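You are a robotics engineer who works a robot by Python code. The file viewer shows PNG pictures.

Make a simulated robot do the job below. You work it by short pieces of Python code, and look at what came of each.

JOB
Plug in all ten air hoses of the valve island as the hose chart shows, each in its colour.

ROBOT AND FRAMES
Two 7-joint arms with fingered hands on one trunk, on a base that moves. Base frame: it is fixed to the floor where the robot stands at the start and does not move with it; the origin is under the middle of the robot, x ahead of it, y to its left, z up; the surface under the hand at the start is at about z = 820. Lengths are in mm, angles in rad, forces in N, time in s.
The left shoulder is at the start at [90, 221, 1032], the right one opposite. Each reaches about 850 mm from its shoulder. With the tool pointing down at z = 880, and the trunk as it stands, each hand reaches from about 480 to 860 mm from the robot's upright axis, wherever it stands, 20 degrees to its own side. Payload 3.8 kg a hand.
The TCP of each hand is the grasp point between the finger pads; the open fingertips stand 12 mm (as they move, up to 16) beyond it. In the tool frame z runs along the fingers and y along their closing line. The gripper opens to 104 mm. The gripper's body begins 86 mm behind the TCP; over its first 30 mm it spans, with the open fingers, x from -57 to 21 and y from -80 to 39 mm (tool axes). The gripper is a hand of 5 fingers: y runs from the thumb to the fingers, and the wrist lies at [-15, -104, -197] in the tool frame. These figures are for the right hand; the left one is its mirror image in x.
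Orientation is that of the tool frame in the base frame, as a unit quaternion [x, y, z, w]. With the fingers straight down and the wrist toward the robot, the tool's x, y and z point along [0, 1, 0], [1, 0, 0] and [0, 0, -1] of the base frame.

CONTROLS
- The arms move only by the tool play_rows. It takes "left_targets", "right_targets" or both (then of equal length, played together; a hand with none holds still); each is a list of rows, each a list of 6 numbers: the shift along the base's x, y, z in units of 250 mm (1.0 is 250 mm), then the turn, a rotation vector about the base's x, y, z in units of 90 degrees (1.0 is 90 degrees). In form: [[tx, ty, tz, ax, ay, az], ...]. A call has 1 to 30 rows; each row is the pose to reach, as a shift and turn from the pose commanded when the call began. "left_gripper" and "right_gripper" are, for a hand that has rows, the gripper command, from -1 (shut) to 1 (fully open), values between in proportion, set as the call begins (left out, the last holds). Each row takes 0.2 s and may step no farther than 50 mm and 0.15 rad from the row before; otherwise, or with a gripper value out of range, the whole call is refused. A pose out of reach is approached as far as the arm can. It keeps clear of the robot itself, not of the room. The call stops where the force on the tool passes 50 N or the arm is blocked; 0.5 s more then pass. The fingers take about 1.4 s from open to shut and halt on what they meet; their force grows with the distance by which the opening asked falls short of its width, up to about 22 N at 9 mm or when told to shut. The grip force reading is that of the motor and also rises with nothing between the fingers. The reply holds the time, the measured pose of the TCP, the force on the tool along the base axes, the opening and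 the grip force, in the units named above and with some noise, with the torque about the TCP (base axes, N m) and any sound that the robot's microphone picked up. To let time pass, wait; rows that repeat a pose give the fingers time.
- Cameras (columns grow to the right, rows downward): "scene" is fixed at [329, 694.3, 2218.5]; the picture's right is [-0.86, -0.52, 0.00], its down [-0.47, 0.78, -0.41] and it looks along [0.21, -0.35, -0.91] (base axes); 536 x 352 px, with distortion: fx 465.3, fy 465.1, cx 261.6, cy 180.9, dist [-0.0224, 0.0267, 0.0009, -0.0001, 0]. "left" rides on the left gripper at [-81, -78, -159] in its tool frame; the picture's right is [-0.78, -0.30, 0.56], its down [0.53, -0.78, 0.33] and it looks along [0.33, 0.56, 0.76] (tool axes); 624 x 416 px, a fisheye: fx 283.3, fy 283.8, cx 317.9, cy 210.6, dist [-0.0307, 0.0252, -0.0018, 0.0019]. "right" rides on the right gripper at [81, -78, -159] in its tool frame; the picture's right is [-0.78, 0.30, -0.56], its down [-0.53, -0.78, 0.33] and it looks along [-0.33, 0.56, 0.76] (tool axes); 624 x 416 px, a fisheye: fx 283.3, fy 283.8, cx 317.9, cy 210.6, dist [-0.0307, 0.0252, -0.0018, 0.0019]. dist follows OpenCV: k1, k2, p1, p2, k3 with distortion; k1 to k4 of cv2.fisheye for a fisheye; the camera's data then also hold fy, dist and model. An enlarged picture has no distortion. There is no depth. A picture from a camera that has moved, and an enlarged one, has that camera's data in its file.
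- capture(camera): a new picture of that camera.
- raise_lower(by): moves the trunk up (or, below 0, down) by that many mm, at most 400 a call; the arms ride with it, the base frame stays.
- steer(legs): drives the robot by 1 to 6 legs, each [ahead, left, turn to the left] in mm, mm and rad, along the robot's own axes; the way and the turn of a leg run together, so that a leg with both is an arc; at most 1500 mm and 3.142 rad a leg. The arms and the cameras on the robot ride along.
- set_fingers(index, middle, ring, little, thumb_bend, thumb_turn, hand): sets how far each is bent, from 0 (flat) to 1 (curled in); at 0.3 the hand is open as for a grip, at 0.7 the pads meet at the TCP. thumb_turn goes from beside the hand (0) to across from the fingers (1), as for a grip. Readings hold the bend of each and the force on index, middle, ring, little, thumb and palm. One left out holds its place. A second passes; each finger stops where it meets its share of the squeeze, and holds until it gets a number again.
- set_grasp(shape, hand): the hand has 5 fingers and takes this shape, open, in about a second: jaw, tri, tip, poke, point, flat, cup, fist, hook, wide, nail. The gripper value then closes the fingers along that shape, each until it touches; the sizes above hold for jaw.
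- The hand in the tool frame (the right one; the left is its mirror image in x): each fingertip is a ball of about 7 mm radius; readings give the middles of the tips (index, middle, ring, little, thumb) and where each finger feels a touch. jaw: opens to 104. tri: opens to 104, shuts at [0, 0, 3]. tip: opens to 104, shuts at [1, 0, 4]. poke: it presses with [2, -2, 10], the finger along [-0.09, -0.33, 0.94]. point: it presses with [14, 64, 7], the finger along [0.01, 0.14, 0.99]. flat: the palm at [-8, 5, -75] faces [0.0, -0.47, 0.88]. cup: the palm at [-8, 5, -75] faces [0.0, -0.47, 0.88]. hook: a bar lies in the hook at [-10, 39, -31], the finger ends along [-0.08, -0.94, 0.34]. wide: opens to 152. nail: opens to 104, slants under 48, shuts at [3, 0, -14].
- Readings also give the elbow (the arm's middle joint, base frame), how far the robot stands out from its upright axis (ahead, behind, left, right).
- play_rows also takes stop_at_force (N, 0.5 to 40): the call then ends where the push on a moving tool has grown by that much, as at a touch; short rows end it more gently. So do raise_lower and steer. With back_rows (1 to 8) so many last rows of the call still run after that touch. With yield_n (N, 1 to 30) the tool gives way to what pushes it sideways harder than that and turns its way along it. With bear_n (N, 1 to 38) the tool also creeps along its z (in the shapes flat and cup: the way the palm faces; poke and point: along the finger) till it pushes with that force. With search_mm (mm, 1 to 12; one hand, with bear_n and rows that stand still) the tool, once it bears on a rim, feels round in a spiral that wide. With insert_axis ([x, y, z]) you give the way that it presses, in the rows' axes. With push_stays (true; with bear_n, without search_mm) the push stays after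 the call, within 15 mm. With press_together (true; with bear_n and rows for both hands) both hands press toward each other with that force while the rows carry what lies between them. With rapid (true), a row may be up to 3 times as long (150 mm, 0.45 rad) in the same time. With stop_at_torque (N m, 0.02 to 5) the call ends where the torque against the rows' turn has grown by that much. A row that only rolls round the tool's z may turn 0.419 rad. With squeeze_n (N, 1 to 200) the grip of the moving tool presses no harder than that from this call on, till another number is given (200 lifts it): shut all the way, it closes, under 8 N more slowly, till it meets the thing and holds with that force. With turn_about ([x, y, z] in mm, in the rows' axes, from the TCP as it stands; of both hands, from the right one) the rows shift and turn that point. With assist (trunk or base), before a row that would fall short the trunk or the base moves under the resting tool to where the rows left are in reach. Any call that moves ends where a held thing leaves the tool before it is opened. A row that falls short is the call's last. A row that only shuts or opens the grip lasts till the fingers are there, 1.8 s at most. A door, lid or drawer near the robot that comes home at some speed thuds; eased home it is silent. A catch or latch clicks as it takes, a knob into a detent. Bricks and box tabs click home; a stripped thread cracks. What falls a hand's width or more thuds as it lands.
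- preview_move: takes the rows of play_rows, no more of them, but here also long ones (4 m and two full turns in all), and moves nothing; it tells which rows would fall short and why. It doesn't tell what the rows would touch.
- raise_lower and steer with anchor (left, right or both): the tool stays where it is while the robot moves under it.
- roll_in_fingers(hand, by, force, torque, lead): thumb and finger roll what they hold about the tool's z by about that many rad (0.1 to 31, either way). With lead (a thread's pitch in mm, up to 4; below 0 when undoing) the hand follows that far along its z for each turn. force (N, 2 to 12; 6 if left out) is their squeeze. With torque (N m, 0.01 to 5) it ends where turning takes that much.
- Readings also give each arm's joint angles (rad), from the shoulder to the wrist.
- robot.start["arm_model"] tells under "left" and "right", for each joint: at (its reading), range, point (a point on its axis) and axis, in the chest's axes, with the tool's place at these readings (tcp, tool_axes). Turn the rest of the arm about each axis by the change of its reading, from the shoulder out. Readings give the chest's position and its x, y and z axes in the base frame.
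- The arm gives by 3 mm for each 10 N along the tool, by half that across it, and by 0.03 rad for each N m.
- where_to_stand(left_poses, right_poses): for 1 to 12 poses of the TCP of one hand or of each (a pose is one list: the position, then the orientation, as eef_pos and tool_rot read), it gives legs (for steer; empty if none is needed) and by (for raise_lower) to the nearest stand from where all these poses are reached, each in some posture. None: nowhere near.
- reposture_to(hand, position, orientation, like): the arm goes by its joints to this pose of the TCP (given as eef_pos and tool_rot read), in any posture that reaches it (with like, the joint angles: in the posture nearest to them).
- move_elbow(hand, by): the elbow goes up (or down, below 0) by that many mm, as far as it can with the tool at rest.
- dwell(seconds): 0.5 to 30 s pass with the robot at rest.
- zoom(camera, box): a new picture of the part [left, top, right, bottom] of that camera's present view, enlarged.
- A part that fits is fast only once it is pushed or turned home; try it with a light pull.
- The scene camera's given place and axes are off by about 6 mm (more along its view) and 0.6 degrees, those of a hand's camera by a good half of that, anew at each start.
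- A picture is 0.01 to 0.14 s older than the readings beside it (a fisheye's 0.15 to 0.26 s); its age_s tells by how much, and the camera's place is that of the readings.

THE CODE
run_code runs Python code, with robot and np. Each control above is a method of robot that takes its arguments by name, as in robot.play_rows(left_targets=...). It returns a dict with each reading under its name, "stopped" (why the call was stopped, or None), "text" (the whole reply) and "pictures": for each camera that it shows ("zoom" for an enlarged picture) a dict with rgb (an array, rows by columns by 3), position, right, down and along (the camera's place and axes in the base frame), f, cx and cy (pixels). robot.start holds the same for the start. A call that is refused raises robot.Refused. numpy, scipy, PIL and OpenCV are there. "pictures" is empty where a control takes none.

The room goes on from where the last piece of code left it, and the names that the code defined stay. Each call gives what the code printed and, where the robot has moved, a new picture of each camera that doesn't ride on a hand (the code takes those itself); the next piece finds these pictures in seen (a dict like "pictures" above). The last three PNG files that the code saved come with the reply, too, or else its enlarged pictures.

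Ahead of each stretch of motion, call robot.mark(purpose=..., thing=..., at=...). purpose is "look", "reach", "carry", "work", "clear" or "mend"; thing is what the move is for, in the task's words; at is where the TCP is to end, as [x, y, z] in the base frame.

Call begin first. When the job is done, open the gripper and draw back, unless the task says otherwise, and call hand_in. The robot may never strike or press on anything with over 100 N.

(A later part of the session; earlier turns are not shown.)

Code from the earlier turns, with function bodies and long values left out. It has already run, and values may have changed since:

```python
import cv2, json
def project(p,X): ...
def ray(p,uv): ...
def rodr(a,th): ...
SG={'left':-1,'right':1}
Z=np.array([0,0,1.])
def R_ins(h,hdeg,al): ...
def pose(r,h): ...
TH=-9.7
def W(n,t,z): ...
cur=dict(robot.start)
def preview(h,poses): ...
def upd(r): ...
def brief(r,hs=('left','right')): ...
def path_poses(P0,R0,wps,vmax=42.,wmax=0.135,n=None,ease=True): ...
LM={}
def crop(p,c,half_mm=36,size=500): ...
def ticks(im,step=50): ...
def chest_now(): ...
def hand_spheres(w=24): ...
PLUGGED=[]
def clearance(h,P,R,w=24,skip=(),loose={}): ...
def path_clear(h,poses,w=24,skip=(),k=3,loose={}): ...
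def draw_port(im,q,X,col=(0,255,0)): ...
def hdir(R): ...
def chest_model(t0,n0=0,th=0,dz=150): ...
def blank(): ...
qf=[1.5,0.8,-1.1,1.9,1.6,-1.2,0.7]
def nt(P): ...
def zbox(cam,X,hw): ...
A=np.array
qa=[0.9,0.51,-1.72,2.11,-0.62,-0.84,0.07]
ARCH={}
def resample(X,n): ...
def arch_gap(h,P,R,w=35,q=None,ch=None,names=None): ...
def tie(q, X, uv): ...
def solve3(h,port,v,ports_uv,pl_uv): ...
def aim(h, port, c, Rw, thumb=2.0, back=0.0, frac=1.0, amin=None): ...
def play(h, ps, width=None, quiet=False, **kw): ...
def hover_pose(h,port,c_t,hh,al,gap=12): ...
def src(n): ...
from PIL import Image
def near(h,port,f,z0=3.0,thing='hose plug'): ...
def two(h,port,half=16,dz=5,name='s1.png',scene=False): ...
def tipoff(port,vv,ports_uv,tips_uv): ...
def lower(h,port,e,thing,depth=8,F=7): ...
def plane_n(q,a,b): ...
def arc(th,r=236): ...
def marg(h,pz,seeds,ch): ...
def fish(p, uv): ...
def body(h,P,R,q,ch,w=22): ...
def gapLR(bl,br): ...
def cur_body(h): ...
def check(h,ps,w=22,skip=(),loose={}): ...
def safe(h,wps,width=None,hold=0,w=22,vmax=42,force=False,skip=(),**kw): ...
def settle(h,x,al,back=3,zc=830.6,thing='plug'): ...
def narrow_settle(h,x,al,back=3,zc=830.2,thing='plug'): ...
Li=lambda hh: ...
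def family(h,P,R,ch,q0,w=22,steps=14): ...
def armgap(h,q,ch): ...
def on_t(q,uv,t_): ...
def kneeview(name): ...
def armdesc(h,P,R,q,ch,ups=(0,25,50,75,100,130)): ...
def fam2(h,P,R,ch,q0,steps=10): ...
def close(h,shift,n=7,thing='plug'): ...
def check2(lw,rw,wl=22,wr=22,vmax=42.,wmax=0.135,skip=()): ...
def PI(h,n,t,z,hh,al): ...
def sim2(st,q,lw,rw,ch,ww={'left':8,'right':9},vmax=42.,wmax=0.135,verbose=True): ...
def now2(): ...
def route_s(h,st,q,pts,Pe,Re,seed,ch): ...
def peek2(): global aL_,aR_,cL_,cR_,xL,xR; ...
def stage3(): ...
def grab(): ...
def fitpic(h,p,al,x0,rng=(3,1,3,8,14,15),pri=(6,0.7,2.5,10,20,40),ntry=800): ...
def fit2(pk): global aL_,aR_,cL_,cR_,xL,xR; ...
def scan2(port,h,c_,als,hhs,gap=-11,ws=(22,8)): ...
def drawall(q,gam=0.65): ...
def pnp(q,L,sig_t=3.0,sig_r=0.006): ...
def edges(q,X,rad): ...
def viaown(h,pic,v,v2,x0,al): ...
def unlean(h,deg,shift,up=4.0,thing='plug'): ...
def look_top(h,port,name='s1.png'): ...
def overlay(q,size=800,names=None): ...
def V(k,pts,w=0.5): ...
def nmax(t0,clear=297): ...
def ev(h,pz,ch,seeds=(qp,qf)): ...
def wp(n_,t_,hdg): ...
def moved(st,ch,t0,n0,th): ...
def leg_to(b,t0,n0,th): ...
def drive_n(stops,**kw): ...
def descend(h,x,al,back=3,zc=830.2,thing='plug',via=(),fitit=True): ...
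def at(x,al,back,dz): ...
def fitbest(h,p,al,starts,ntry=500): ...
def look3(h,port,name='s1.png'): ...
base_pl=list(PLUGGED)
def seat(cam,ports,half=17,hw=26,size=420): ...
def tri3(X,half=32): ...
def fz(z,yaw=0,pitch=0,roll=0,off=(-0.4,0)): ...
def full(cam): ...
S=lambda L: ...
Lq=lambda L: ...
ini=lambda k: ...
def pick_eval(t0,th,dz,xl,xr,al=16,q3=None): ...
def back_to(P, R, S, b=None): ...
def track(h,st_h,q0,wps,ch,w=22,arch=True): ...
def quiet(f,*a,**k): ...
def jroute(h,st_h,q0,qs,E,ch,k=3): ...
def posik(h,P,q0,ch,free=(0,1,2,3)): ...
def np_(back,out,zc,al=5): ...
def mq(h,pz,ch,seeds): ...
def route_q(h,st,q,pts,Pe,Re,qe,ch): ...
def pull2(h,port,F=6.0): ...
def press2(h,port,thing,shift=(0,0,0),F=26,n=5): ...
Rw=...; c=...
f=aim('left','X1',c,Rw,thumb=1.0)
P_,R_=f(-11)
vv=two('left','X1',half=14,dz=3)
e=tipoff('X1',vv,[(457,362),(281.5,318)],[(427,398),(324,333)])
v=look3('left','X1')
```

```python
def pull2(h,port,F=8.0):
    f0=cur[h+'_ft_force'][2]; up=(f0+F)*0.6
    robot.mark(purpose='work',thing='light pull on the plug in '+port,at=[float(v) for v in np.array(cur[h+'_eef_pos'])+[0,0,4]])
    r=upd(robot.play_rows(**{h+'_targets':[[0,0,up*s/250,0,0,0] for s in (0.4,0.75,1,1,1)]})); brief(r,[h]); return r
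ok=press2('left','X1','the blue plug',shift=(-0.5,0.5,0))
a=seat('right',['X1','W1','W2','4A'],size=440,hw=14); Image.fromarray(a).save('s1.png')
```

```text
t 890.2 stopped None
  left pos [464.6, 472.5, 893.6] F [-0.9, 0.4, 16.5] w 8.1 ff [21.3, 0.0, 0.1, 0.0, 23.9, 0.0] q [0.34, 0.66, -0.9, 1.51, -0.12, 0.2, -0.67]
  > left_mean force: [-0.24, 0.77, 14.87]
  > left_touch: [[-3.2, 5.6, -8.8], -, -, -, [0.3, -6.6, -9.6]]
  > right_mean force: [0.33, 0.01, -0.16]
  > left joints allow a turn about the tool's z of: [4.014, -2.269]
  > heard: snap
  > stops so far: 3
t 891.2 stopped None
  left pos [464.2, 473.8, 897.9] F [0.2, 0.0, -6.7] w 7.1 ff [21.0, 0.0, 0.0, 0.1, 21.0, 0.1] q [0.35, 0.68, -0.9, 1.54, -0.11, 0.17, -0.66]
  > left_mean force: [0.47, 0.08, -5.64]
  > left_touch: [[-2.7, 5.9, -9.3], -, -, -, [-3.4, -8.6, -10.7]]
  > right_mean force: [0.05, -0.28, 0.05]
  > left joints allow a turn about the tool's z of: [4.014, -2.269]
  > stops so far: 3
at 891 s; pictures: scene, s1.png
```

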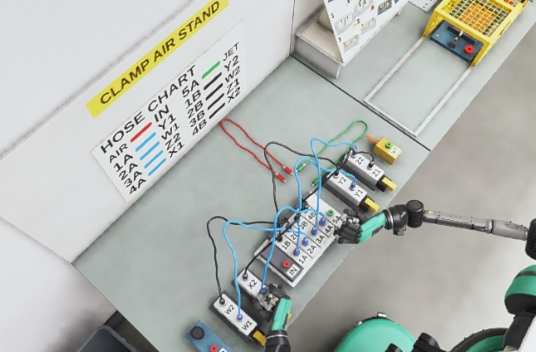

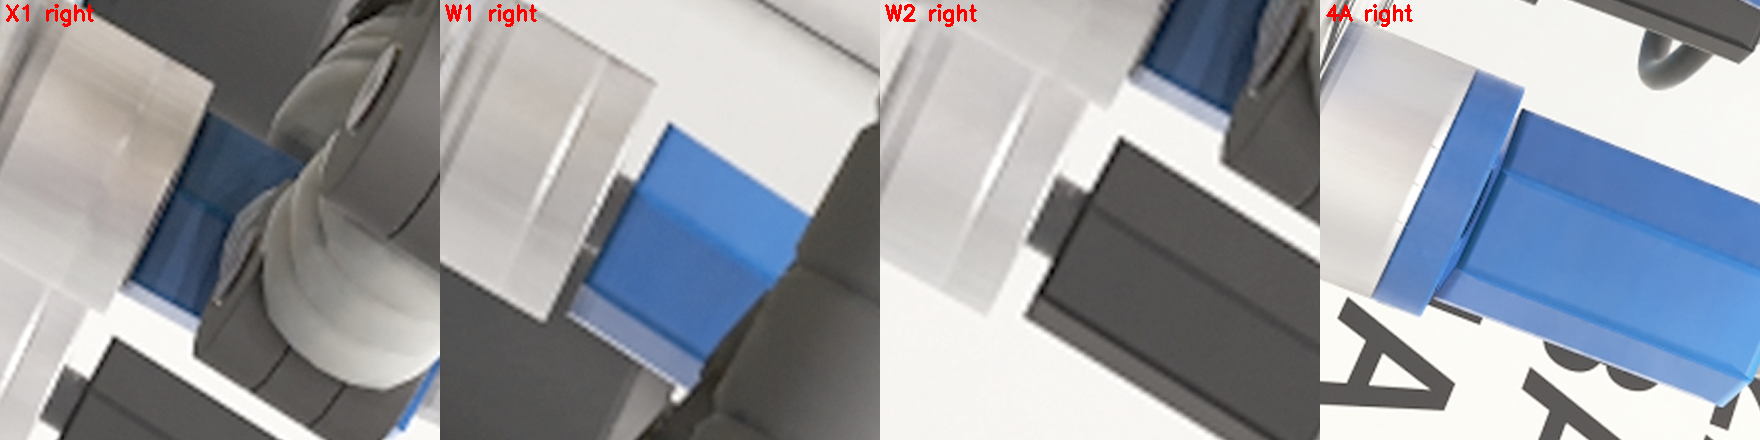

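```python
for p_ in ('X1',):
    if p_ not in base_pl: base_pl.append(p_)
    if p_ not in PLUGGED: PLUGGED.append(p_)
def grip_pose(h,port,hh,al,proud=0,high=4):
    a=np.radians(al); ax=A([SG[h]*np.cos(a),0,np.sin(a)]); c_=A([SG[h]*2.0,-1,-13.0])+ax*high
    return hover_pose(h,port,c_,hh,al,gap=-11+proud)
ch=chest_now(); q0=A(cur['left_joint angles'])
for al in (20,35,50,65):
    for hh in (-100,-80,-65,-50,-35):
        P_,R_=grip_pose('left','W2',hh,al,0)
        cl=clearance('left',P_,R_,22,skip=('W2',))[0]; ag=arch_gap('left',P_,R_,22)[:2]
        ms=[mq('left',(P_,R_),c_,(q0,qa,qf))[0] for c_ in (ch,chest_model(460,-160,0,130),chest_model(520,-60,0,150),chest_model(560,0,-10,150))]
        print(al,hh,cl,[a_[:3] for a_ in ag],ms)
blank()
```

```text
20 -100 (15.8, 'knob', 'palm') [(2, 'K1', 'curl'), (28, 'B2', 'idx')] [-1.92, -1.43, -0.38, 0.35]
20 -80 (6.2, 'PW1', 'idx') [(3, 'K1', 'curl'), (13, 'B2', 'idx')] [-1.24, -0.6, 0.39, 0.7]
20 -65 (-2.8, 'PW1', 'idx') [(3, 'K1', 'curl'), (5, 'B2', 'idx')] [-0.79, -0.03, 0.73, 0.77]
20 -50 (-4.8, 'PW1', 'idx') [(1, 'B2', 'idx'), (3, 'K1', 'curl')] [-0.34, 0.7, 0.99, 0.58]
20 -35 (-8.1, 'PW1', 'idx') [(-5, 'B2', 'idx'), (3, 'K1', 'curl')] [0.37, 1.05, 0.77, 0.41]
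35 -100 (19.5, 'PW1', 'idx') [(-4, 'K1', 'curl'), (25, 'B2', 'curl')] [-1.67, -1.06, 0.08, 0.45]
35 -80 (5.4, 'PW1', 'idx') [(-3, 'K1', 'curl'), (10, 'B2', 'idx')] [-1.13, -0.41, 0.48, 0.78]
35 -65 (-0.5, 'PW1', 'idx') [(-2, 'K1', 'curl'), (4, 'B2', 'idx')] [-0.7, 0.17, 0.78, 0.72]
35 -50 (0.1, 'PW1', 'idx') [(-2, 'K1', 'curl'), (2, 'B2', 'idx')] [-0.25, 0.72, 0.83, 0.55]
35 -35 (-0.8, 'PW1', 'idx') [(-3, 'B2', 'idx'), (-2, 'K1', 'curl')] [0.44, 0.83, 0.73, 0.38]
50 -100 (17.6, 'PW1', 'idx') [(-6, 'K1', 'curl'), (16, 'B2', 'curl')] [-1.57, -0.92, 0.21, 0.5]
50 -80 (6.0, 'PW1', 'idx') [(-5, 'K1', 'curl'), (8, 'B2', 'idx')] [-1.12, -0.44, 0.51, 0.75]
50 -65 (3.3, 'PW1', 'idx') [(-5, 'K1', 'curl'), (5, 'B2', 'idx')] [-0.73, 0.14, 0.74, 0.72]
50 -50 (6.9, 'PW1', 'idx') [(-5, 'K1', 'curl'), (4, 'B2', 'idx')] [-0.3, 0.64, 0.73, 0.57]
50 -35 (7.6, 'hW1', 'idx') [(-5, 'K1', 'curl'), (-1, 'B2', 'idx')] [0.33, 0.74, 0.82, 0.42]
65 -100 (15.7, 'PW1', 'idx') [(-7, 'K1', 'curl'), (12, 'B2', 'palm')] [-1.4, -0.74, 0.25, 0.49]
65 -80 (5.4, 'PW1', 'idx') [(-7, 'K1', 'curl'), (6, 'B2', 'idx')] [-0.95, -0.39, 0.47, 0.68]
65 -65 (7.4, 'PW1', 'idx') [(-6, 'K1', 'curl'), (7, 'B2', 'idx')] [-0.71, -0.07, 0.66, 0.67]
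65 -50 (15.9, 'PW1', 'idx') [(-6, 'K1', 'curl'), (7, 'B2', 'idx')] [-0.44, 0.45, 0.65, 0.65]
65 -35 (17.3, 'hW1', 'palm') [(-7, 'K1', 'curl'), (5, 'B2', 'idx')] [-0.14, 0.69, 0.81, 0.52]
at 891 s; pictures: b.png
```

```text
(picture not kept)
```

```python
gW1=grip_pose('left','W1',-15,20,1.9); dW=hdir(gW1[1]); P,R=pose(cur,'left'); d=hdir(R)
pre=(gW1[0]-dW*20+[0,0,3],gW1[1])
ps=[(P+[0,0,-2],R)]*2+path_poses(P+[0,0,-2],R,[(P-d*14+[0,0,2],R),(W(335,570,915),R),(W(330,625,912),gW1[1]),pre],vmax=20,ease=False); ps+=[ps[-1]]
print(path_clear('left',ps[3:],w=28)); 
robot.mark(purpose='mend',thing='blue plug standing proud in W1',at=[float(v) for v in gW1[0]])
r=play('left',ps,width=28)
def grip_look(h,port,half=34):
    X=LM[port]+[0,0,15]; o='left' if h=='right' else 'right'
    v=[crop(zbox(h,X,60),X,half,620),crop(zbox(o,X,30),X,half,620),crop(zbox('scene',X,22),X,half,620)]; ims=[]
    for q in v:
        im=ticks((255*(q['rgb']/255.)**0.65).astype(np.uint8)); draw_port(im,q,LM[port]); ims.append(im)
    Image.fromarray(np.hstack(ims)).save('s1.png'); return v
v=grip_look('left','W1')
```

```text
[(10.3, 'PW1', 'thumb', 6), (18.0, 'cW1', 'thumb', 6), (21.3, 'hW1', 'thumb', 6)]
t 893.6 stopped None
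  left pos [465.9, 568.8, 904.2] F [-0.1, 0.4, 0.2] w 29.0 ff [0.0, 0.0, 0.0, 0.1, 0.0, 0.1] q [0.54, 1.0, -1.11, 1.53, -0.13, 0.42, -0.34]
  > left joints allow a turn about the tool's z of: [0.698, -2.793]
  > stops so far: 3
at 894 s; pictures: scene, s1.png
```

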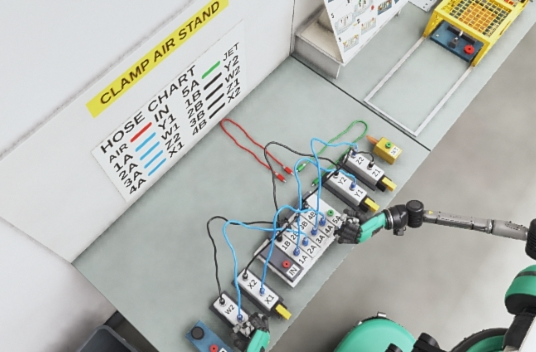

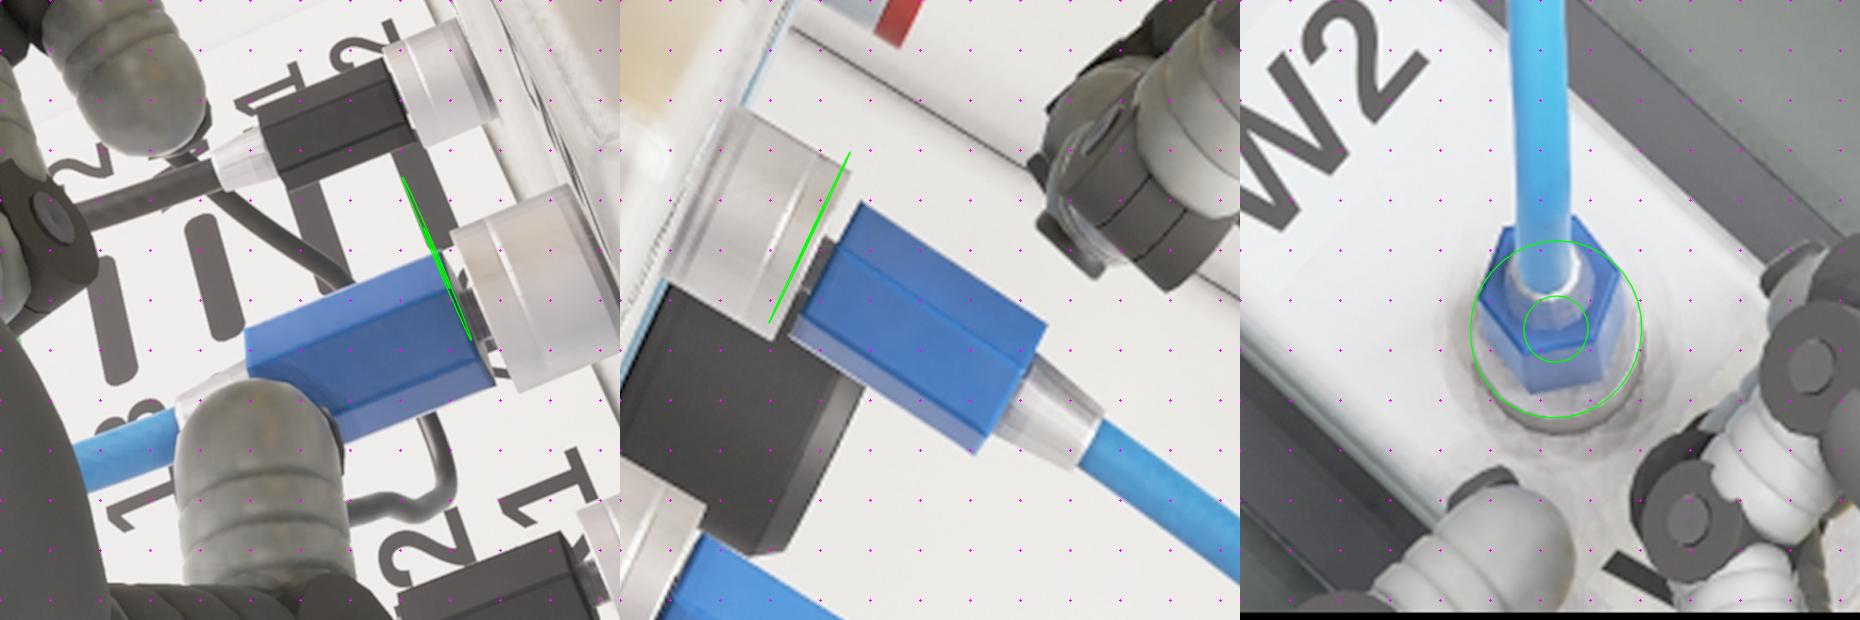

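```python
q_,off=tie(v[0],LM['W1'],(485,310)); print('cam shift',off.round(1))
P,R=pose(cur,'left'); lft=np.cross(Z,dW)
for nm,i in (('idx',0),('thumb',4)):
    X=P+R@A(cur['left_fingertips'][i]); print(nm,project(v[2],X).round(),project(v[1],X).round(),project(v[2],X+off).round(),project(v[1],X+off).round())
print((gW1[0]-P)@dW,(gW1[0]-P)@lft,(gW1[0]-P)[2],off@dW,off@lft); blank()
```

```text
cam shift [-5.2 -4.9  2.6]
idx [580. 341.] [469. 183.] [644. 322.] [506. 177.]
thumb [260. 578.] [471. 146.] [324. 560.] [505. 140.]
19.16452253193108 0.4868162925738564 -5.223303145759928 -2.654724585632525 -6.667996372047986
at 894 s; pictures: b.png
```

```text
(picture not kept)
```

```python
v=grip_look('left','W1')
im=np.array(Image.open('s1.png')); P,R=pose(cur,'left')
for k_,q in enumerate(v):
    for i in (0,4):
        X=P+R@A(cur['left_fingertips'][i]); u=project(q,X); r_=7*q['f']/np.linalg.norm(X-q['position']); cv2.circle(im,(int(u[0])+620*k_,int(u[1])),int(r_),(255,255,0),1)
Image.fromarray(im).save('s1.png')
```

```text
at 894 s; pictures: s1.png
```

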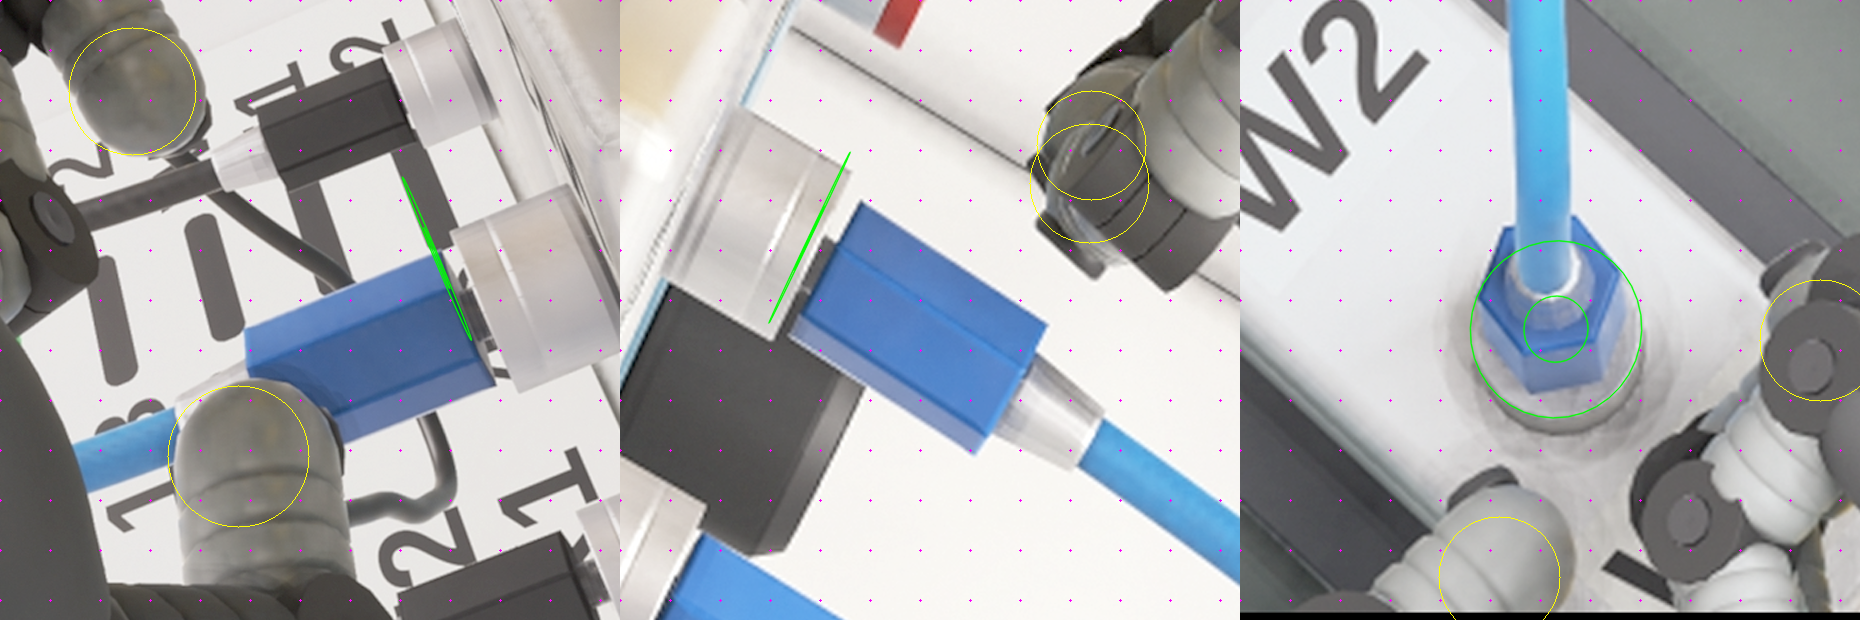

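```python
tg=(gW1[0]+lft*5+[0,0,-2.3]+dW*0.5,gW1[1]); P,R=pose(cur,'left')
ps=path_poses(P,R,[(P+lft*4+dW*5+[0,0,-3],tg[1]),tg],vmax=9,ease=False); r=play('left',ps+[ps[-1]],stop_at_force=5)
def grip_look(h,port,half=34):
    X=LM[port]+[0,0,15]; o='left' if h=='right' else 'right'; P,R=pose(cur,h)
    v=[crop(zbox(h,X,60),X,half,620),crop(zbox(o,X,30),X,half,620),crop(zbox('scene',X,22),X,half,620)]; ims=[]
    for q in v:
        im=ticks((255*(q['rgb']/255.)**0.65).astype(np.uint8)); draw_port(im,q,LM[port])
        for i in (0,4):
            Y=P+R@A(cur[h+'_fingertips'][i]); u=project(q,Y); cv2.circle(im,(int(u[0]),int(u[1])),int(7*q['f']/np.linalg.norm(Y-q['position'])),(255,255,0),1)
        ims.append(im)
    Image.fromarray(np.hstack(ims)).save('s1.png'); return v
v=grip_look('left','W1')
```

```text
t 894.9 stopped None
  left pos [485.4, 565.3, 897.0] F [-0.5, -0.4, -0.4] w 29.0 ff [0.0, 0.7, 0.0, 0.0, 0.1, 0.0] q [0.6, 0.93, -1.15, 1.43, -0.16, 0.45, -0.3]
  > left_touch: [-, [11.3, 1.7, -22.1], -, -, -]
  > left joints allow a turn about the tool's z of: [0.873, -2.793]
  > stops so far: 3
at 895 s; pictures: scene, s1.png
```

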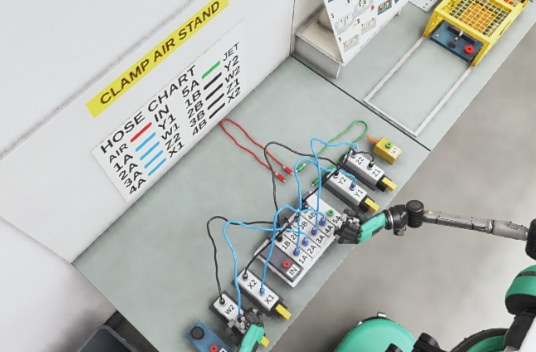

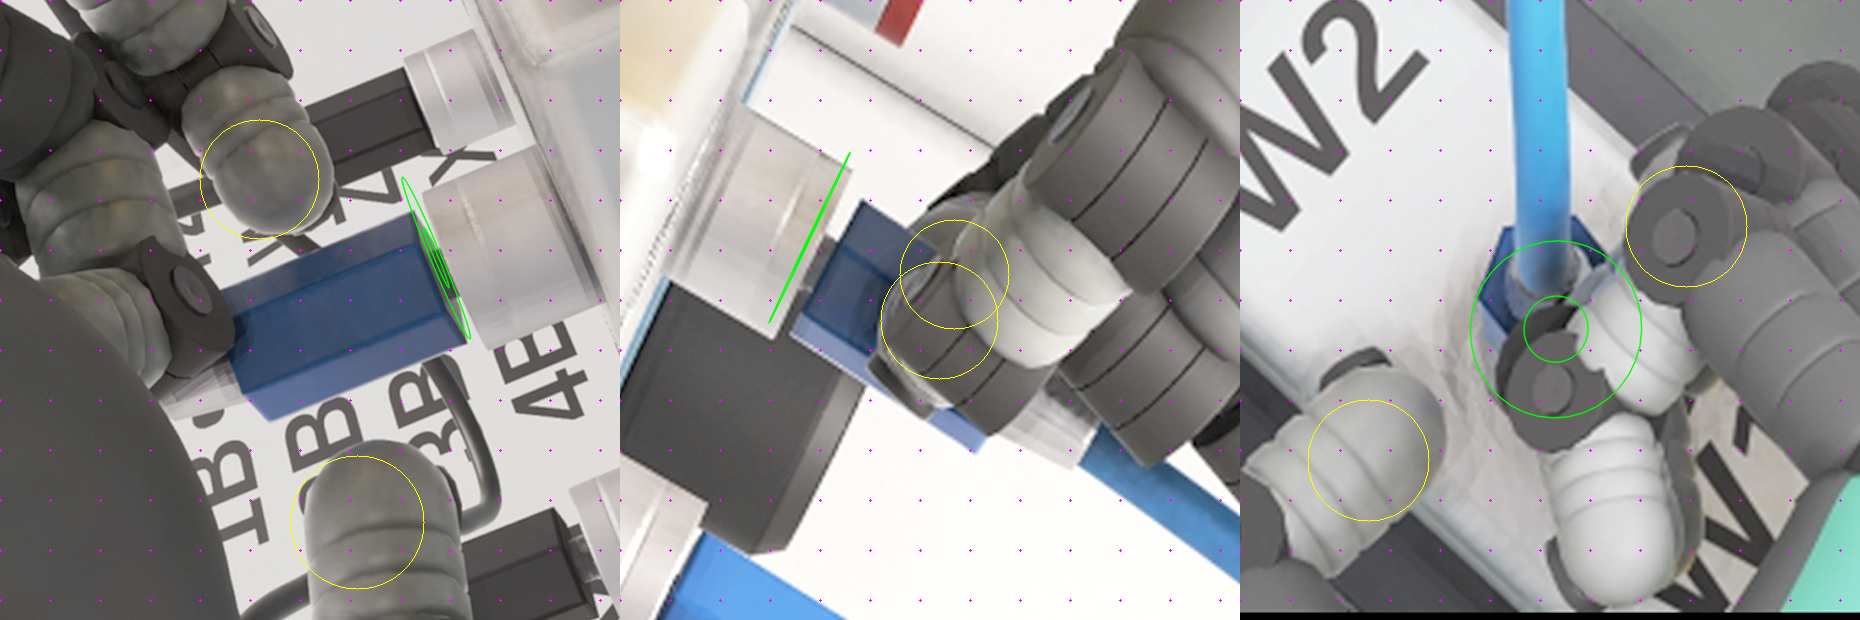

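```python
r=close('left',-lft*1.0+[0,0,1.5],n=7); print(cur.get('left_touch'))
robot.mark(purpose='mend',thing='press the blue plug flush in W1',at=[float(v) for v in A(cur['left_eef_pos'])-[0,0,3]])
r=upd(robot.play_rows(left_targets=[[0,0,0,0,0,0]]*5,bear_n=24,insert_axis=[0,0,-1])); brief(r,['left'])
v=grip_look('left','W1')
```

```text
close: t 896.8 w 11.7 motor 22.1 [18.0, 0.0, 0.0, 0.0, 15.6, 0.0] F [-0.5, -3.4, 1.9] [484.8, 562.3, 900.3] None
[[-8.6, 8.9, -11.0], None, None, None, [-4.0, -6.5, -14.9]]
t 898.5 stopped None
  left pos [485.9, 564.5, 891.3] F [-1.0, 0.7, 18.9] w 11.8 ff [17.5, 0.1, 0.0, 0.0, 19.5, 0.0] q [0.6, 0.91, -1.14, 1.4, -0.16, 0.48, -0.31]
  > left_mean force: [-0.9, 1.11, 13.58]
  > left_touch: [[-3.2, 9.4, -12.9], -, -, -, [0.4, -5.7, -18.0]]
  > right_mean force: [0.02, -0.03, -0.02]
  > left joints allow a turn about the tool's z of: [0.873, -2.793]
  > stops so far: 3
at 899 s; pictures: scene, s1.png
```

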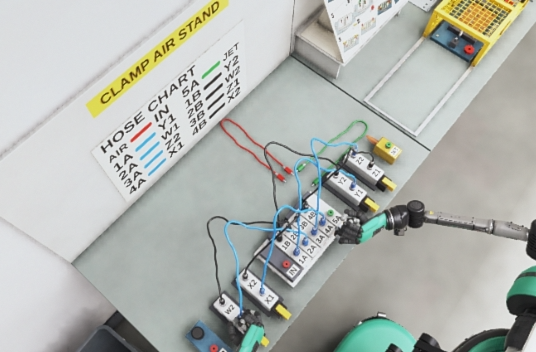

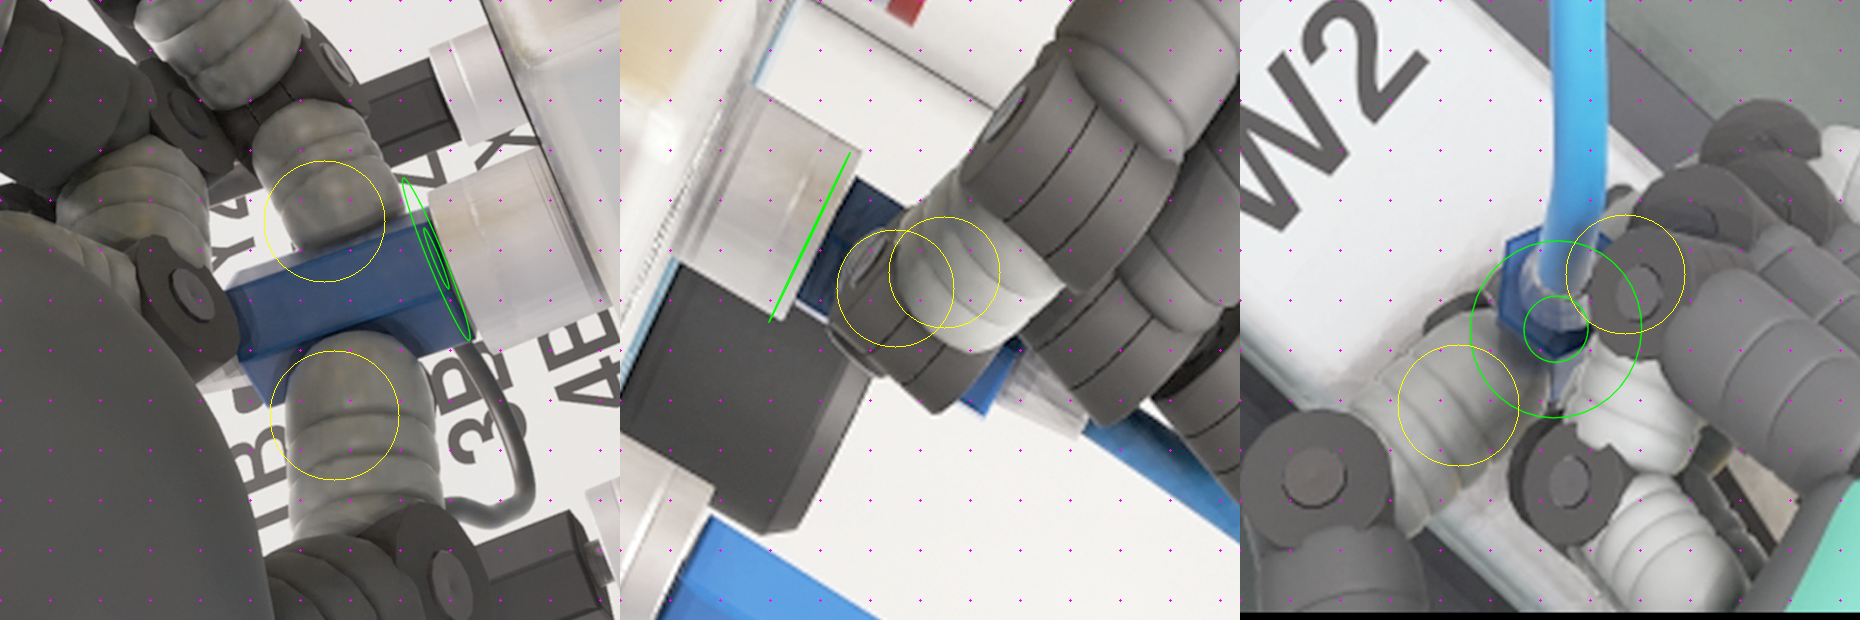

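```python
pull2('left','W1',F=7.5)
a=seat('right',['W1','W2'],size=440,hw=14); Image.fromarray(a).save('s1.png')
ch=chest_now(); q0=A(cur['left_joint angles'])
for al,hh in ((45,-35),(50,-35),(50,-40),(55,-38),(55,-42)):
    P_,R_=grip_pose('left','W2',hh,al,3,high=5)
    print(al,hh,clearance('left',P_,R_,22,skip=('W2',))[:2],arch_gap('left',P_,R_,22)[:2],mq('left',(P_-[0,0,12],R_),ch,(q0,))[0])
```

```text
t 899.6 stopped None
  left pos [485.4, 566.3, 893.7] F [-0.9, 0.2, -4.3] w 10.8 ff [17.5, 0.0, 0.0, 0.0, 17.2, 0.0] q [0.6, 0.93, -1.15, 1.43, -0.17, 0.45, -0.29]
  > left_mean force: [0.16, 0.05, -3.98]
  > left_touch: [[-3.5, 7.8, -12.7], -, -, -, [-1.8, -6.1, -17.5]]
  > right_mean force: [-0.2, -0.4, 0.22]
  > left joints allow a turn about the tool's z of: [0.873, -2.793]
  > stops so far: 3
45 -35 [(5.1, 'hW1', 'idx'), (10.8, 'PW1', 'idx')] [(-4, 'K1', 'curl', [436, 640, 925]), (-2, 'B2', 'idx', [374, 635, 943])] 0.32
50 -35 [(7.6, 'hW1', 'idx'), (15.0, 'PW1', 'idx')] [(-5, 'K1', 'curl', [436, 640, 925]), (-1, 'B2', 'idx', [376, 633, 949])] 0.24
50 -40 [(9.2, 'hW1', 'idx'), (13.0, 'PW1', 'idx')] [(-5, 'K1', 'curl', [436, 640, 925]), (1, 'B2', 'idx', [374, 635, 943])] -0.06
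55 -38 [(11.3, 'hW1', 'idx'), (17.4, 'PW1', 'idx')] [(-6, 'K1', 'curl', [436, 640, 925]), (2, 'B2', 'idx', [377, 631, 955])] -0.06
55 -42 [(12.2, 'hW1', 'idx'), (15.3, 'PW1', 'idx')] [(-6, 'K1', 'curl', [436, 640, 925]), (3, 'B2', 'idx', [376, 633, 949])] -0.22
at 900 s; pictures: scene, s1.png
```

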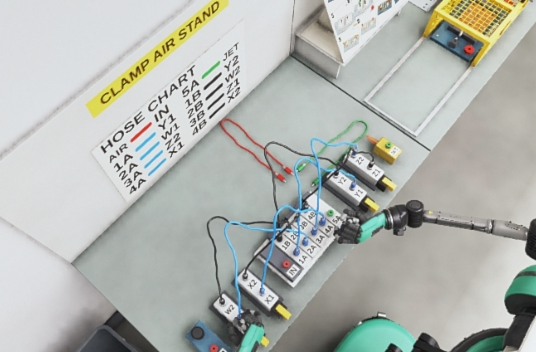

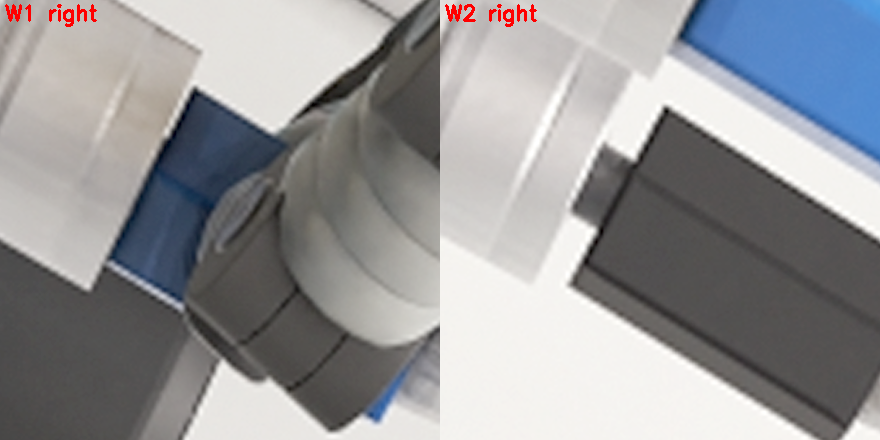

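```python
def cone_pose(h,port,hh,al,proud=0,above=5.0):
    R=R_ins(h,TH+hh,al); return LM[port]+[0,0,24+proud+above]-R@A([SG[h]*3.5,-1,-15.0]),R
for al in (25,35,45):
  for hh in (-30,-38,-46):
    P_,R_=cone_pose('left','W2',hh,al,0)
    print(al,hh,clearance('left',P_,R_,12,skip=('W2',))[:2],[a_[:3] for a_ in arch_gap('left',P_,R_,12)[:2]],mq('left',(P_-[0,0,12],R_),ch,(q0,))[0],mq('left',(P_-[0,0,12],R_),chest_model(462.8,-161.6,0,190),(q0,))[0])
blank()
```

```text
25 -30 [(-1.8, 'hW1', 'idx'), (4.0, 'PW1', 'idx')] [(-7, 'B2', 'idx'), (-4, 'K1', 'thumb')] 0.56 0.83
25 -38 [(3.4, 'PW1', 'idx'), (4.0, 'hW1', 'idx')] [(-4, 'K1', 'thumb'), (-3, 'B2', 'idx')] 0.25 0.64
25 -46 [(4.0, 'PW1', 'idx'), (8.0, 'hW1', 'idx')] [(-4, 'K1', 'thumb'), (2, 'B2', 'idx')] -0.18 0.36
35 -30 [(0.8, 'hW1', 'idx'), (12.4, 'PW1', 'idx')] [(-6, 'B2', 'idx'), (-4, 'K1', 'thumb')] 0.57 0.82
35 -38 [(5.7, 'hW1', 'idx'), (11.3, 'PW1', 'idx')] [(-4, 'K1', 'thumb'), (-2, 'B2', 'idx')] 0.29 0.64
35 -46 [(8.9, 'hW1', 'idx'), (9.4, 'PW1', 'idx')] [(-4, 'K1', 'thumb'), (2, 'B2', 'idx')] -0.14 0.38
45 -30 [(5.7, 'hW1', 'palm'), (20.7, 'PW1', 'idx')] [(-4, 'B2', 'idx'), (-4, 'K1', 'thumb')] 0.51 0.76
45 -38 [(8.3, 'hW1', 'idx'), (18.0, 'PW1', 'idx')] [(-4, 'K1', 'thumb'), (0, 'B2', 'idx')] 0.21 0.58
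45 -46 [(11.4, 'hW1', 'idx'), (15.3, 'PW1', 'idx')] [(-4, 'K1', 'curl'), (3, 'B2', 'idx')] -0.17 0.32
at 900 s; pictures: b.png
```

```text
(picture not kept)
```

```python
g2=cone_pose('left','W2',-40,35,3.2); d2=hdir(g2[1]); l2=np.cross(Z,d2); corr=lft*3.5+[0,0,-2]
pre=(g2[0]+corr-d2*15+l2*8+[0,0,3],g2[1]); P,R=pose(cur,'left'); d=hdir(R)
Rm=R_ins('left',TH-30,28)
way=[(P-d*16+[0,0,2],R),(W(335,680,915),R),(W(355,715,922),Rm),(W(400,695,918),g2[1]),pre]
ps=[(P+[0,0,-2],R)]*2+path_poses(P+[0,0,-2],R,way,vmax=22,ease=False); ps+=[ps[-1]]
print(nt(pre[0]),nt(g2[0]),len(ps))
for i,p_ in enumerate(ps[2:]+[(g2[0]+corr,g2[1])]): print(i,nt(p_[0]),clearance('left',p_[0]-corr,p_[1],17)[0],arch_gap('left',p_[0]-corr,p_[1],17)[0][:3])
print(preview('left',ps+[(g2[0]+corr-[0,0,15],g2[1])])['text'].split('\n')[0]); blank()
```

```text
[440, 648, 911] [445, 629, 910] 14
0 [364, 646, 897] (7.4, 'PW1', 'idx') (18, 'B2', 'idx')
1 [349, 658, 905] (24.4, 'PW1', 'idx') (30, 'B2', 'idx')
2 [337, 674, 913] (37.4, 'W', 'idx') (45, 'B2', 'idx')
3 [337, 692, 918] (44.0, 'AIR', 'thumb') (55, 'B2', 'idx')
4 [347, 710, 921] (40.3, 'cAIR', 'thumb') (61, 'B2', 'idx')
5 [363, 714, 922] (37.6, 'cAIR', 'thumb') (59, 'B2', 'idx')
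6 [382, 706, 920] (37.3, 'cAIR', 'thumb') (45, 'B2', 'idx')
7 [400, 695, 918] (27.5, 'knob', 'thumb') (33, 'B2', 'idx')
8 [415, 681, 916] (19.2, 'PW1', 'idx') (19, 'B2', 'idx')
9 [429, 666, 914] (7.7, 'hW1', 'idx') (3, 'B2', 'idx')
10 [440, 648, 911] (1.6, 'PW2', 'idx') (0, 'B2', 'idx')
11 [440, 648, 911] (1.6, 'PW2', 'idx') (0, 'B2', 'idx')
12 [446, 632, 908] (-5.0, 'PW2', 'thumb') (-3, 'K1', 'thumb')
every row is in reach
at 900 s; pictures: scene, b.png
```

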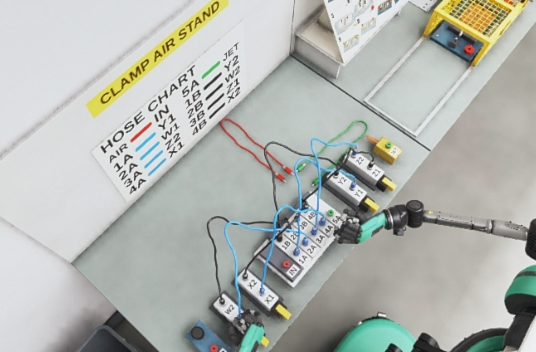

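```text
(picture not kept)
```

```python
pre=(g2[0]+corr-d2*20+l2*8+[0,0,3],g2[1]); way[-1]=pre
ps=[(P+[0,0,-2],R)]*2+path_poses(P+[0,0,-2],R,way,vmax=24,ease=False); ps+=[ps[-1]]
robot.mark(purpose='mend',thing='black plug standing proud in W2',at=[float(v) for v in g2[0]])
r=play('left',ps,width=19); v=grip_look('left','W2',half=38)
```

```text
t 902.5 stopped None
  left pos [535.7, 572.0, 915.5] F [-3.2, 6.1, 1.3] w 19.2 ff [0.0, 0.1, 0.1, 0.0, 0.1, 0.0] q [1.06, 0.58, -1.34, 0.63, -0.6, 1.26, 0.1]
  > left joints allow a turn about the tool's z of: [2.618, -2.967]
  > stops so far: 3
at 903 s; pictures: scene, s1.png
```

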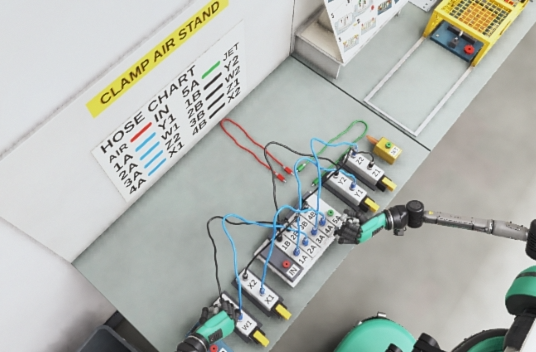

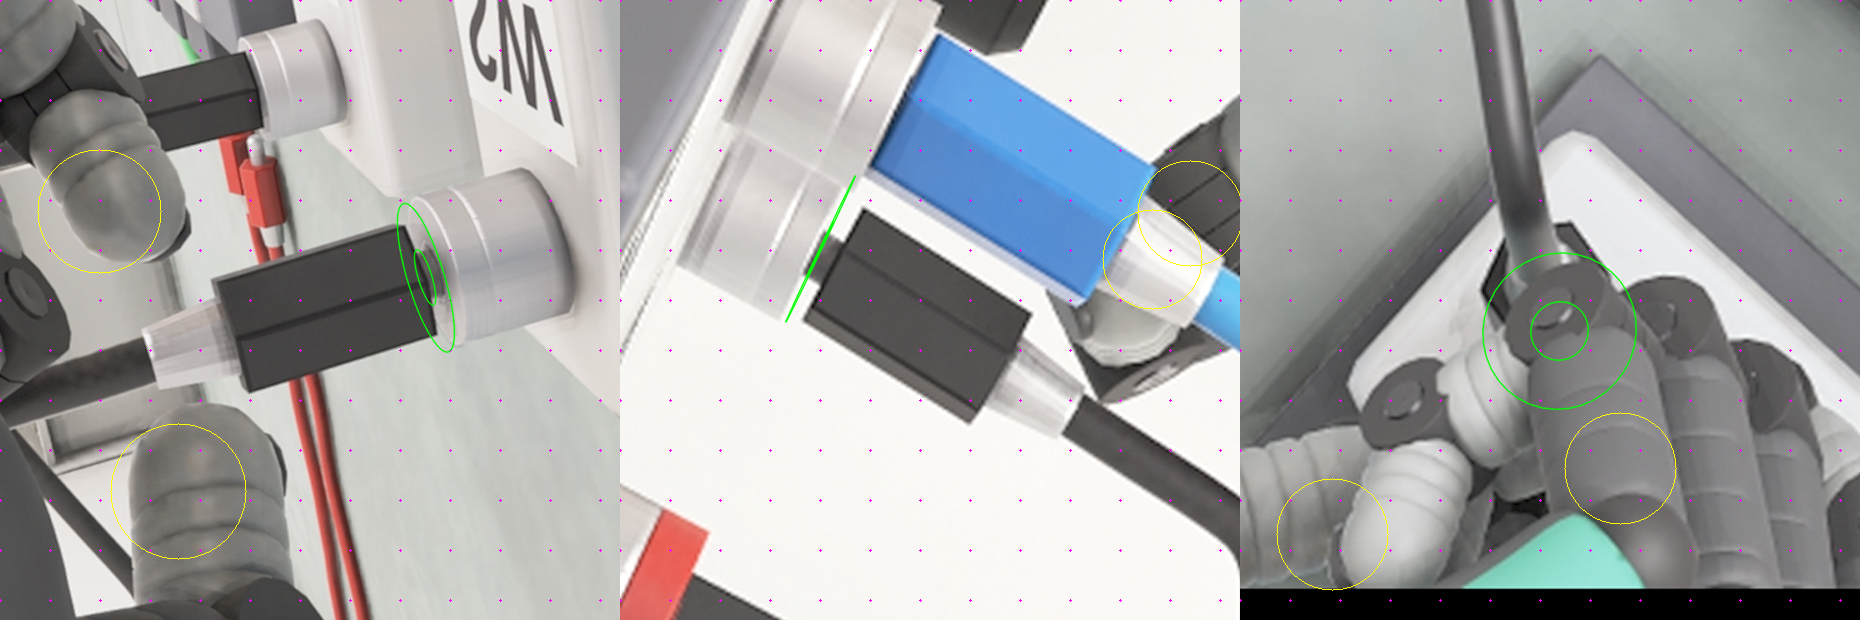

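```python
print(pre[0],cur['left_torque'])
X=LM['W1']+[10,0,60]
ims=[crop(zbox(cam,X,hw),X,85,620)['rgb'] for cam,hw in (('left',110),('right',60),('scene',40))]
Image.fromarray(np.hstack([(255*(i/255.)**0.7).astype(np.uint8) for i in ims])).save('s1.png')
```

```text
[539.18164117 568.24298419 911.10882159] [-0.14, 0.04, -0.36]
at 903 s; pictures: s1.png
```

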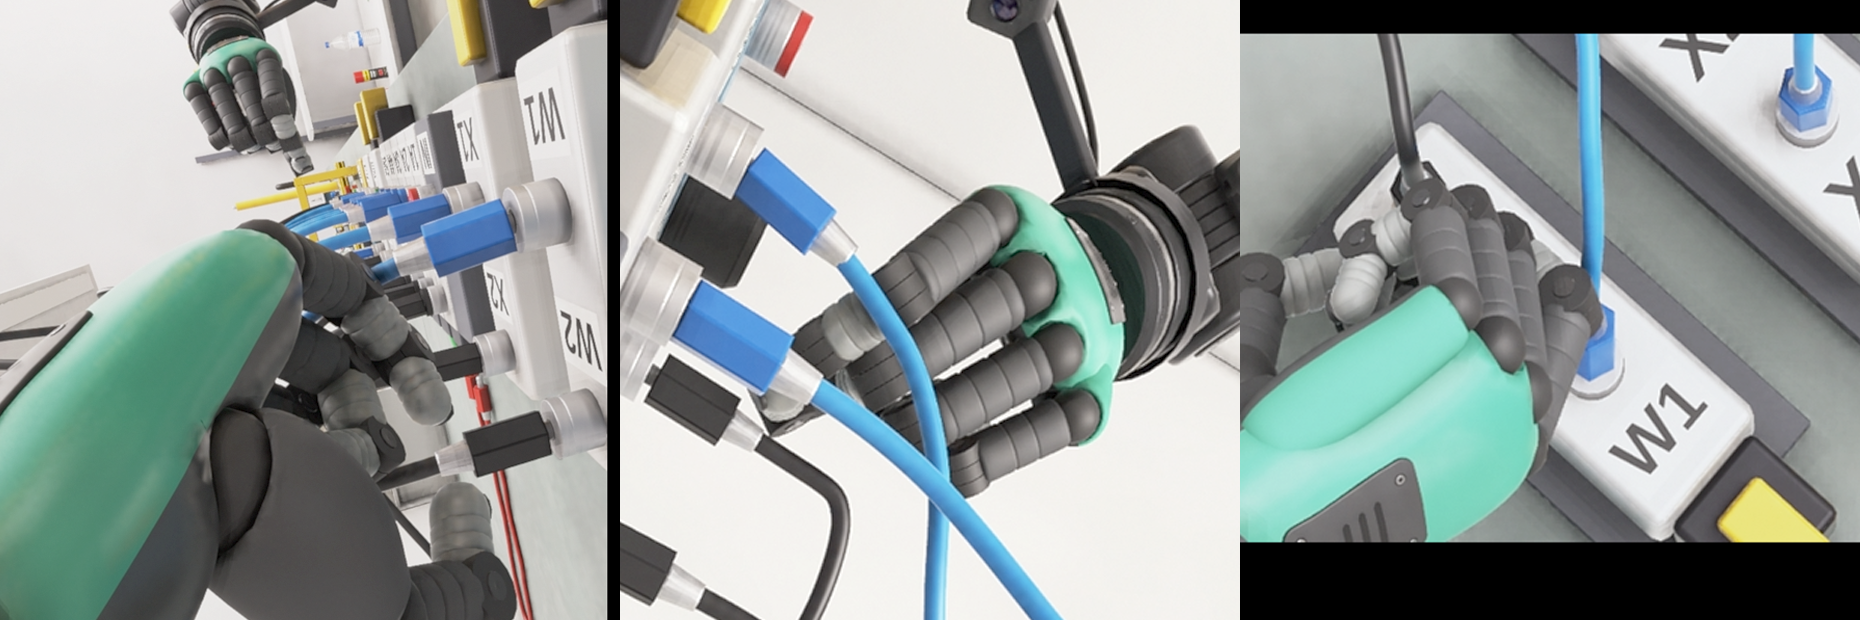

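```python
qs_=[crop(zbox(cam,X,hw),X,85,620) for cam,hw in (('right',60),('scene',40))]
def tri_pts(obs):
    M=np.zeros((3,3)); b=np.zeros(3)
    for q,t_ in obs:
        dv=ray(q,A(t_,float)); dv=dv/np.linalg.norm(dv); Q=np.eye(3)-np.outer(dv,dv); M+=Q; b+=Q@q['position']
    return np.linalg.solve(M,b)
P,R=pose(cur,'left'); K=tri_pts([(qs_[0],(283,272)),(qs_[1],(328,288))]); kt=R.T@(K-P); print(nt(K),kt.round(1))
Hs=tri_pts([(qs_[0],(240,275)),(qs_[1],(352,262))]); print('hose',nt(Hs))
S_,Nm=hand_spheres(19); print([(n_,(s*[SG['left'],1,1,1]).round(0).tolist()) for s,n_ in zip(S_,Nm) if n_=='idx'])
blank()
```

```text
[377, 634, 932] [ -2.8  50.8 -33. ]
hose [379, 623, 922]
[('idx', [-2.0, 9.0, -14.0, 7.0]), ('idx', [-2.0, 17.0, -16.0, 8.0]), ('idx', [-0.0, 26.0, -17.0, 8.0]), ('idx', [-1.0, 31.0, -24.0, 8.0]), ('idx', [-2.0, 37.0, -32.0, 9.0]), ('idx', [-3.0, 43.0, -39.0, 9.0]), ('idx', [-4.0, 37.0, -51.0, 10.0]), ('idx', [-4.0, 31.0, -63.0, 10.0]), ('idx', [-5.0, 25.0, -75.0, 11.0])]
at 903 s; pictures: b.png
```

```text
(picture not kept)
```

```python
hose=np.vstack([np.linspace(LM['W1']+[0,0,24],ARCH['B2'][0],4),resample(ARCH['B2'][:12],40)])
def kn_gap(P_,R_,w):
    a=A([-3,41.3+w/2,-33.]); b=A([-5,29,-78.]); c_=A([0,17+w/2,-16.])
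    pts=np.vstack([np.linspace(a,b,8),np.linspace(c_,a,5)]); X_=P_+pts@R_.T
    D=np.linalg.norm(X_[:,None]-hose[None],axis=2)-13; i,j=np.unravel_index(D.argmin(),D.shape); return round(float(D.min()),1),round(hose[j][2])
print('now',kn_gap(*pose(cur,'left'),19),kn_gap(*pre,19))
def cone2(hh,al,roll,proud=3.2):
    R_=R_ins('left',TH+hh,al); R_=rodr(hdir(R_),np.radians(roll))@R_
    return LM['W2']+[0,0,24+proud+5]-R_@A([-3.5,-1,-15.0]),R_
q0=A(cur['left_joint angles']); chs=[ch,chest_model(462.8,-161.6,0,170),chest_model(462.8,-161.6,0,110)]
for al in (35,50,60):
  for hh in (-30,-45,-60):
    for roll in (0,-15):
        P_,R_=cone2(hh,al,roll); print(al,hh,roll,'open',kn_gap(P_,R_,12),'shut',kn_gap(P_-[0,0,4],R_,3),[mq('left',(P_-[0,0,12],R_),c_,(q0,))[0] for c_ in chs])
blank()
```

```text
now (-9.0, 936) (-6.1, 934)
35 -30 0 open (-10.4, 948) shut (-9.3, 945) [0.59, 0.94, 1.08]
35 -30 -15 open (-3.1, 952) shut (-1.7, 948) [0.04, 0.72, 1.02]
35 -45 0 open (-4.2, 941) shut (-2.0, 938) [-0.11, 0.6, 0.82]
35 -45 -15 open (1.2, 948) shut (4.0, 945) [-0.46, 0.01, 0.63]
35 -60 0 open (-0.5, 936) shut (3.1, 932) [-0.54, -0.14, 0.47]
35 -60 -15 open (2.5, 945) shut (6.8, 940) [-0.92, -0.48, -0.04]
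50 -30 0 open (-5.9, 962) shut (-6.2, 959) [0.47, 0.83, 1.0]
50 -30 -15 open (2.9, 964) shut (4.4, 959) [-0.16, 0.54, 0.85]
50 -45 0 open (-1.8, 954) shut (-0.3, 950) [-0.17, 0.5, 0.71]
50 -45 -15 open (4.9, 957) shut (7.9, 954) [-0.59, -0.17, 0.49]
50 -60 0 open (0.7, 943) shut (3.8, 941) [-0.55, -0.13, 0.42]
50 -60 -15 open (4.6, 950) shut (8.9, 945) [-1.0, -0.59, -0.22]
60 -30 0 open (-2.7, 970) shut (-2.1, 969) [0.26, 0.7, 0.86]
60 -30 -15 open (7.4, 970) shut (9.2, 965) [-0.33, 0.31, 0.7]
60 -45 0 open (0.2, 960) shut (1.9, 960) [-0.28, 0.34, 0.61]
60 -45 -15 open (7.8, 962) shut (10.9, 959) [-0.73, -0.31, 0.28]
60 -60 0 open (1.6, 950) shut (4.7, 947) [-0.61, -0.22, 0.35]
60 -60 -15 open (6.2, 954) shut (10.6, 950) [-1.11, -0.71, -0.34]
at 903 s; pictures: b.png
```

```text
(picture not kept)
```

```python
for al,hh,roll in ((46,-26,-12),(46,-30,-10),(50,-24,-14),(48,-22,-16),(50,-28,-10)):
    P_,R_=cone2(hh,al,roll); pv=preview('left',path_poses(*pose(cur,'left'),[(P_-[0,0,20],R_)]))['text'].split('\n')[0][:70]
    print(al,hh,roll,'open',kn_gap(P_,R_,12),'shut',kn_gap(P_-[0,0,4],R_,3),mq('left',(P_-[0,0,12],R_),ch,(q0,))[0],clearance('left',P_-[0,0,4],R_,12,skip=('W2',))[:2],pv)
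blank()
```

```text
46 -26 -12 open (-1.6, 962) shut (-1.0, 959) 0.29 [(12.5, 'hW1', 'palm'), (26.8, 'PW1', 'palm')] every row is in reach
46 -30 -10 open (-1.3, 959) shut (-0.7, 957) 0.14 [(13.1, 'hW1', 'idx'), (25.5, 'PW1', 'idx')] every row is in reach
50 -24 -14 open (0.9, 965) shut (1.6, 962) 0.2 [(16.2, 'hW1', 'palm'), (28.0, 'W', 'thumb')] every row is in reach
48 -22 -16 open (0.6, 965) shut (1.3, 962) 0.28 [(14.6, 'hW1', 'palm'), (25.1, 'knob', 'thumb')] every row is in reach
50 -28 -10 open (-0.5, 964) shut (0.2, 960) 0.16 [(15.5, 'hW1', 'palm'), (28.9, 'PW1', 'idx')] every row is in reach
at 903 s; pictures: scene, b.png
```

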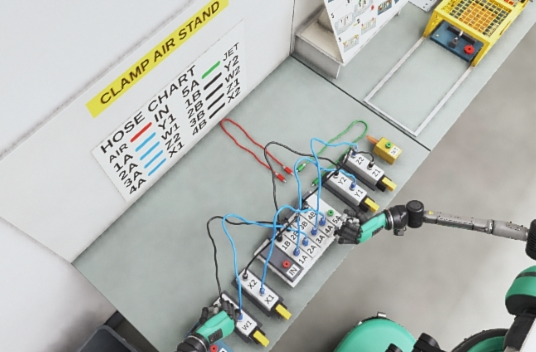

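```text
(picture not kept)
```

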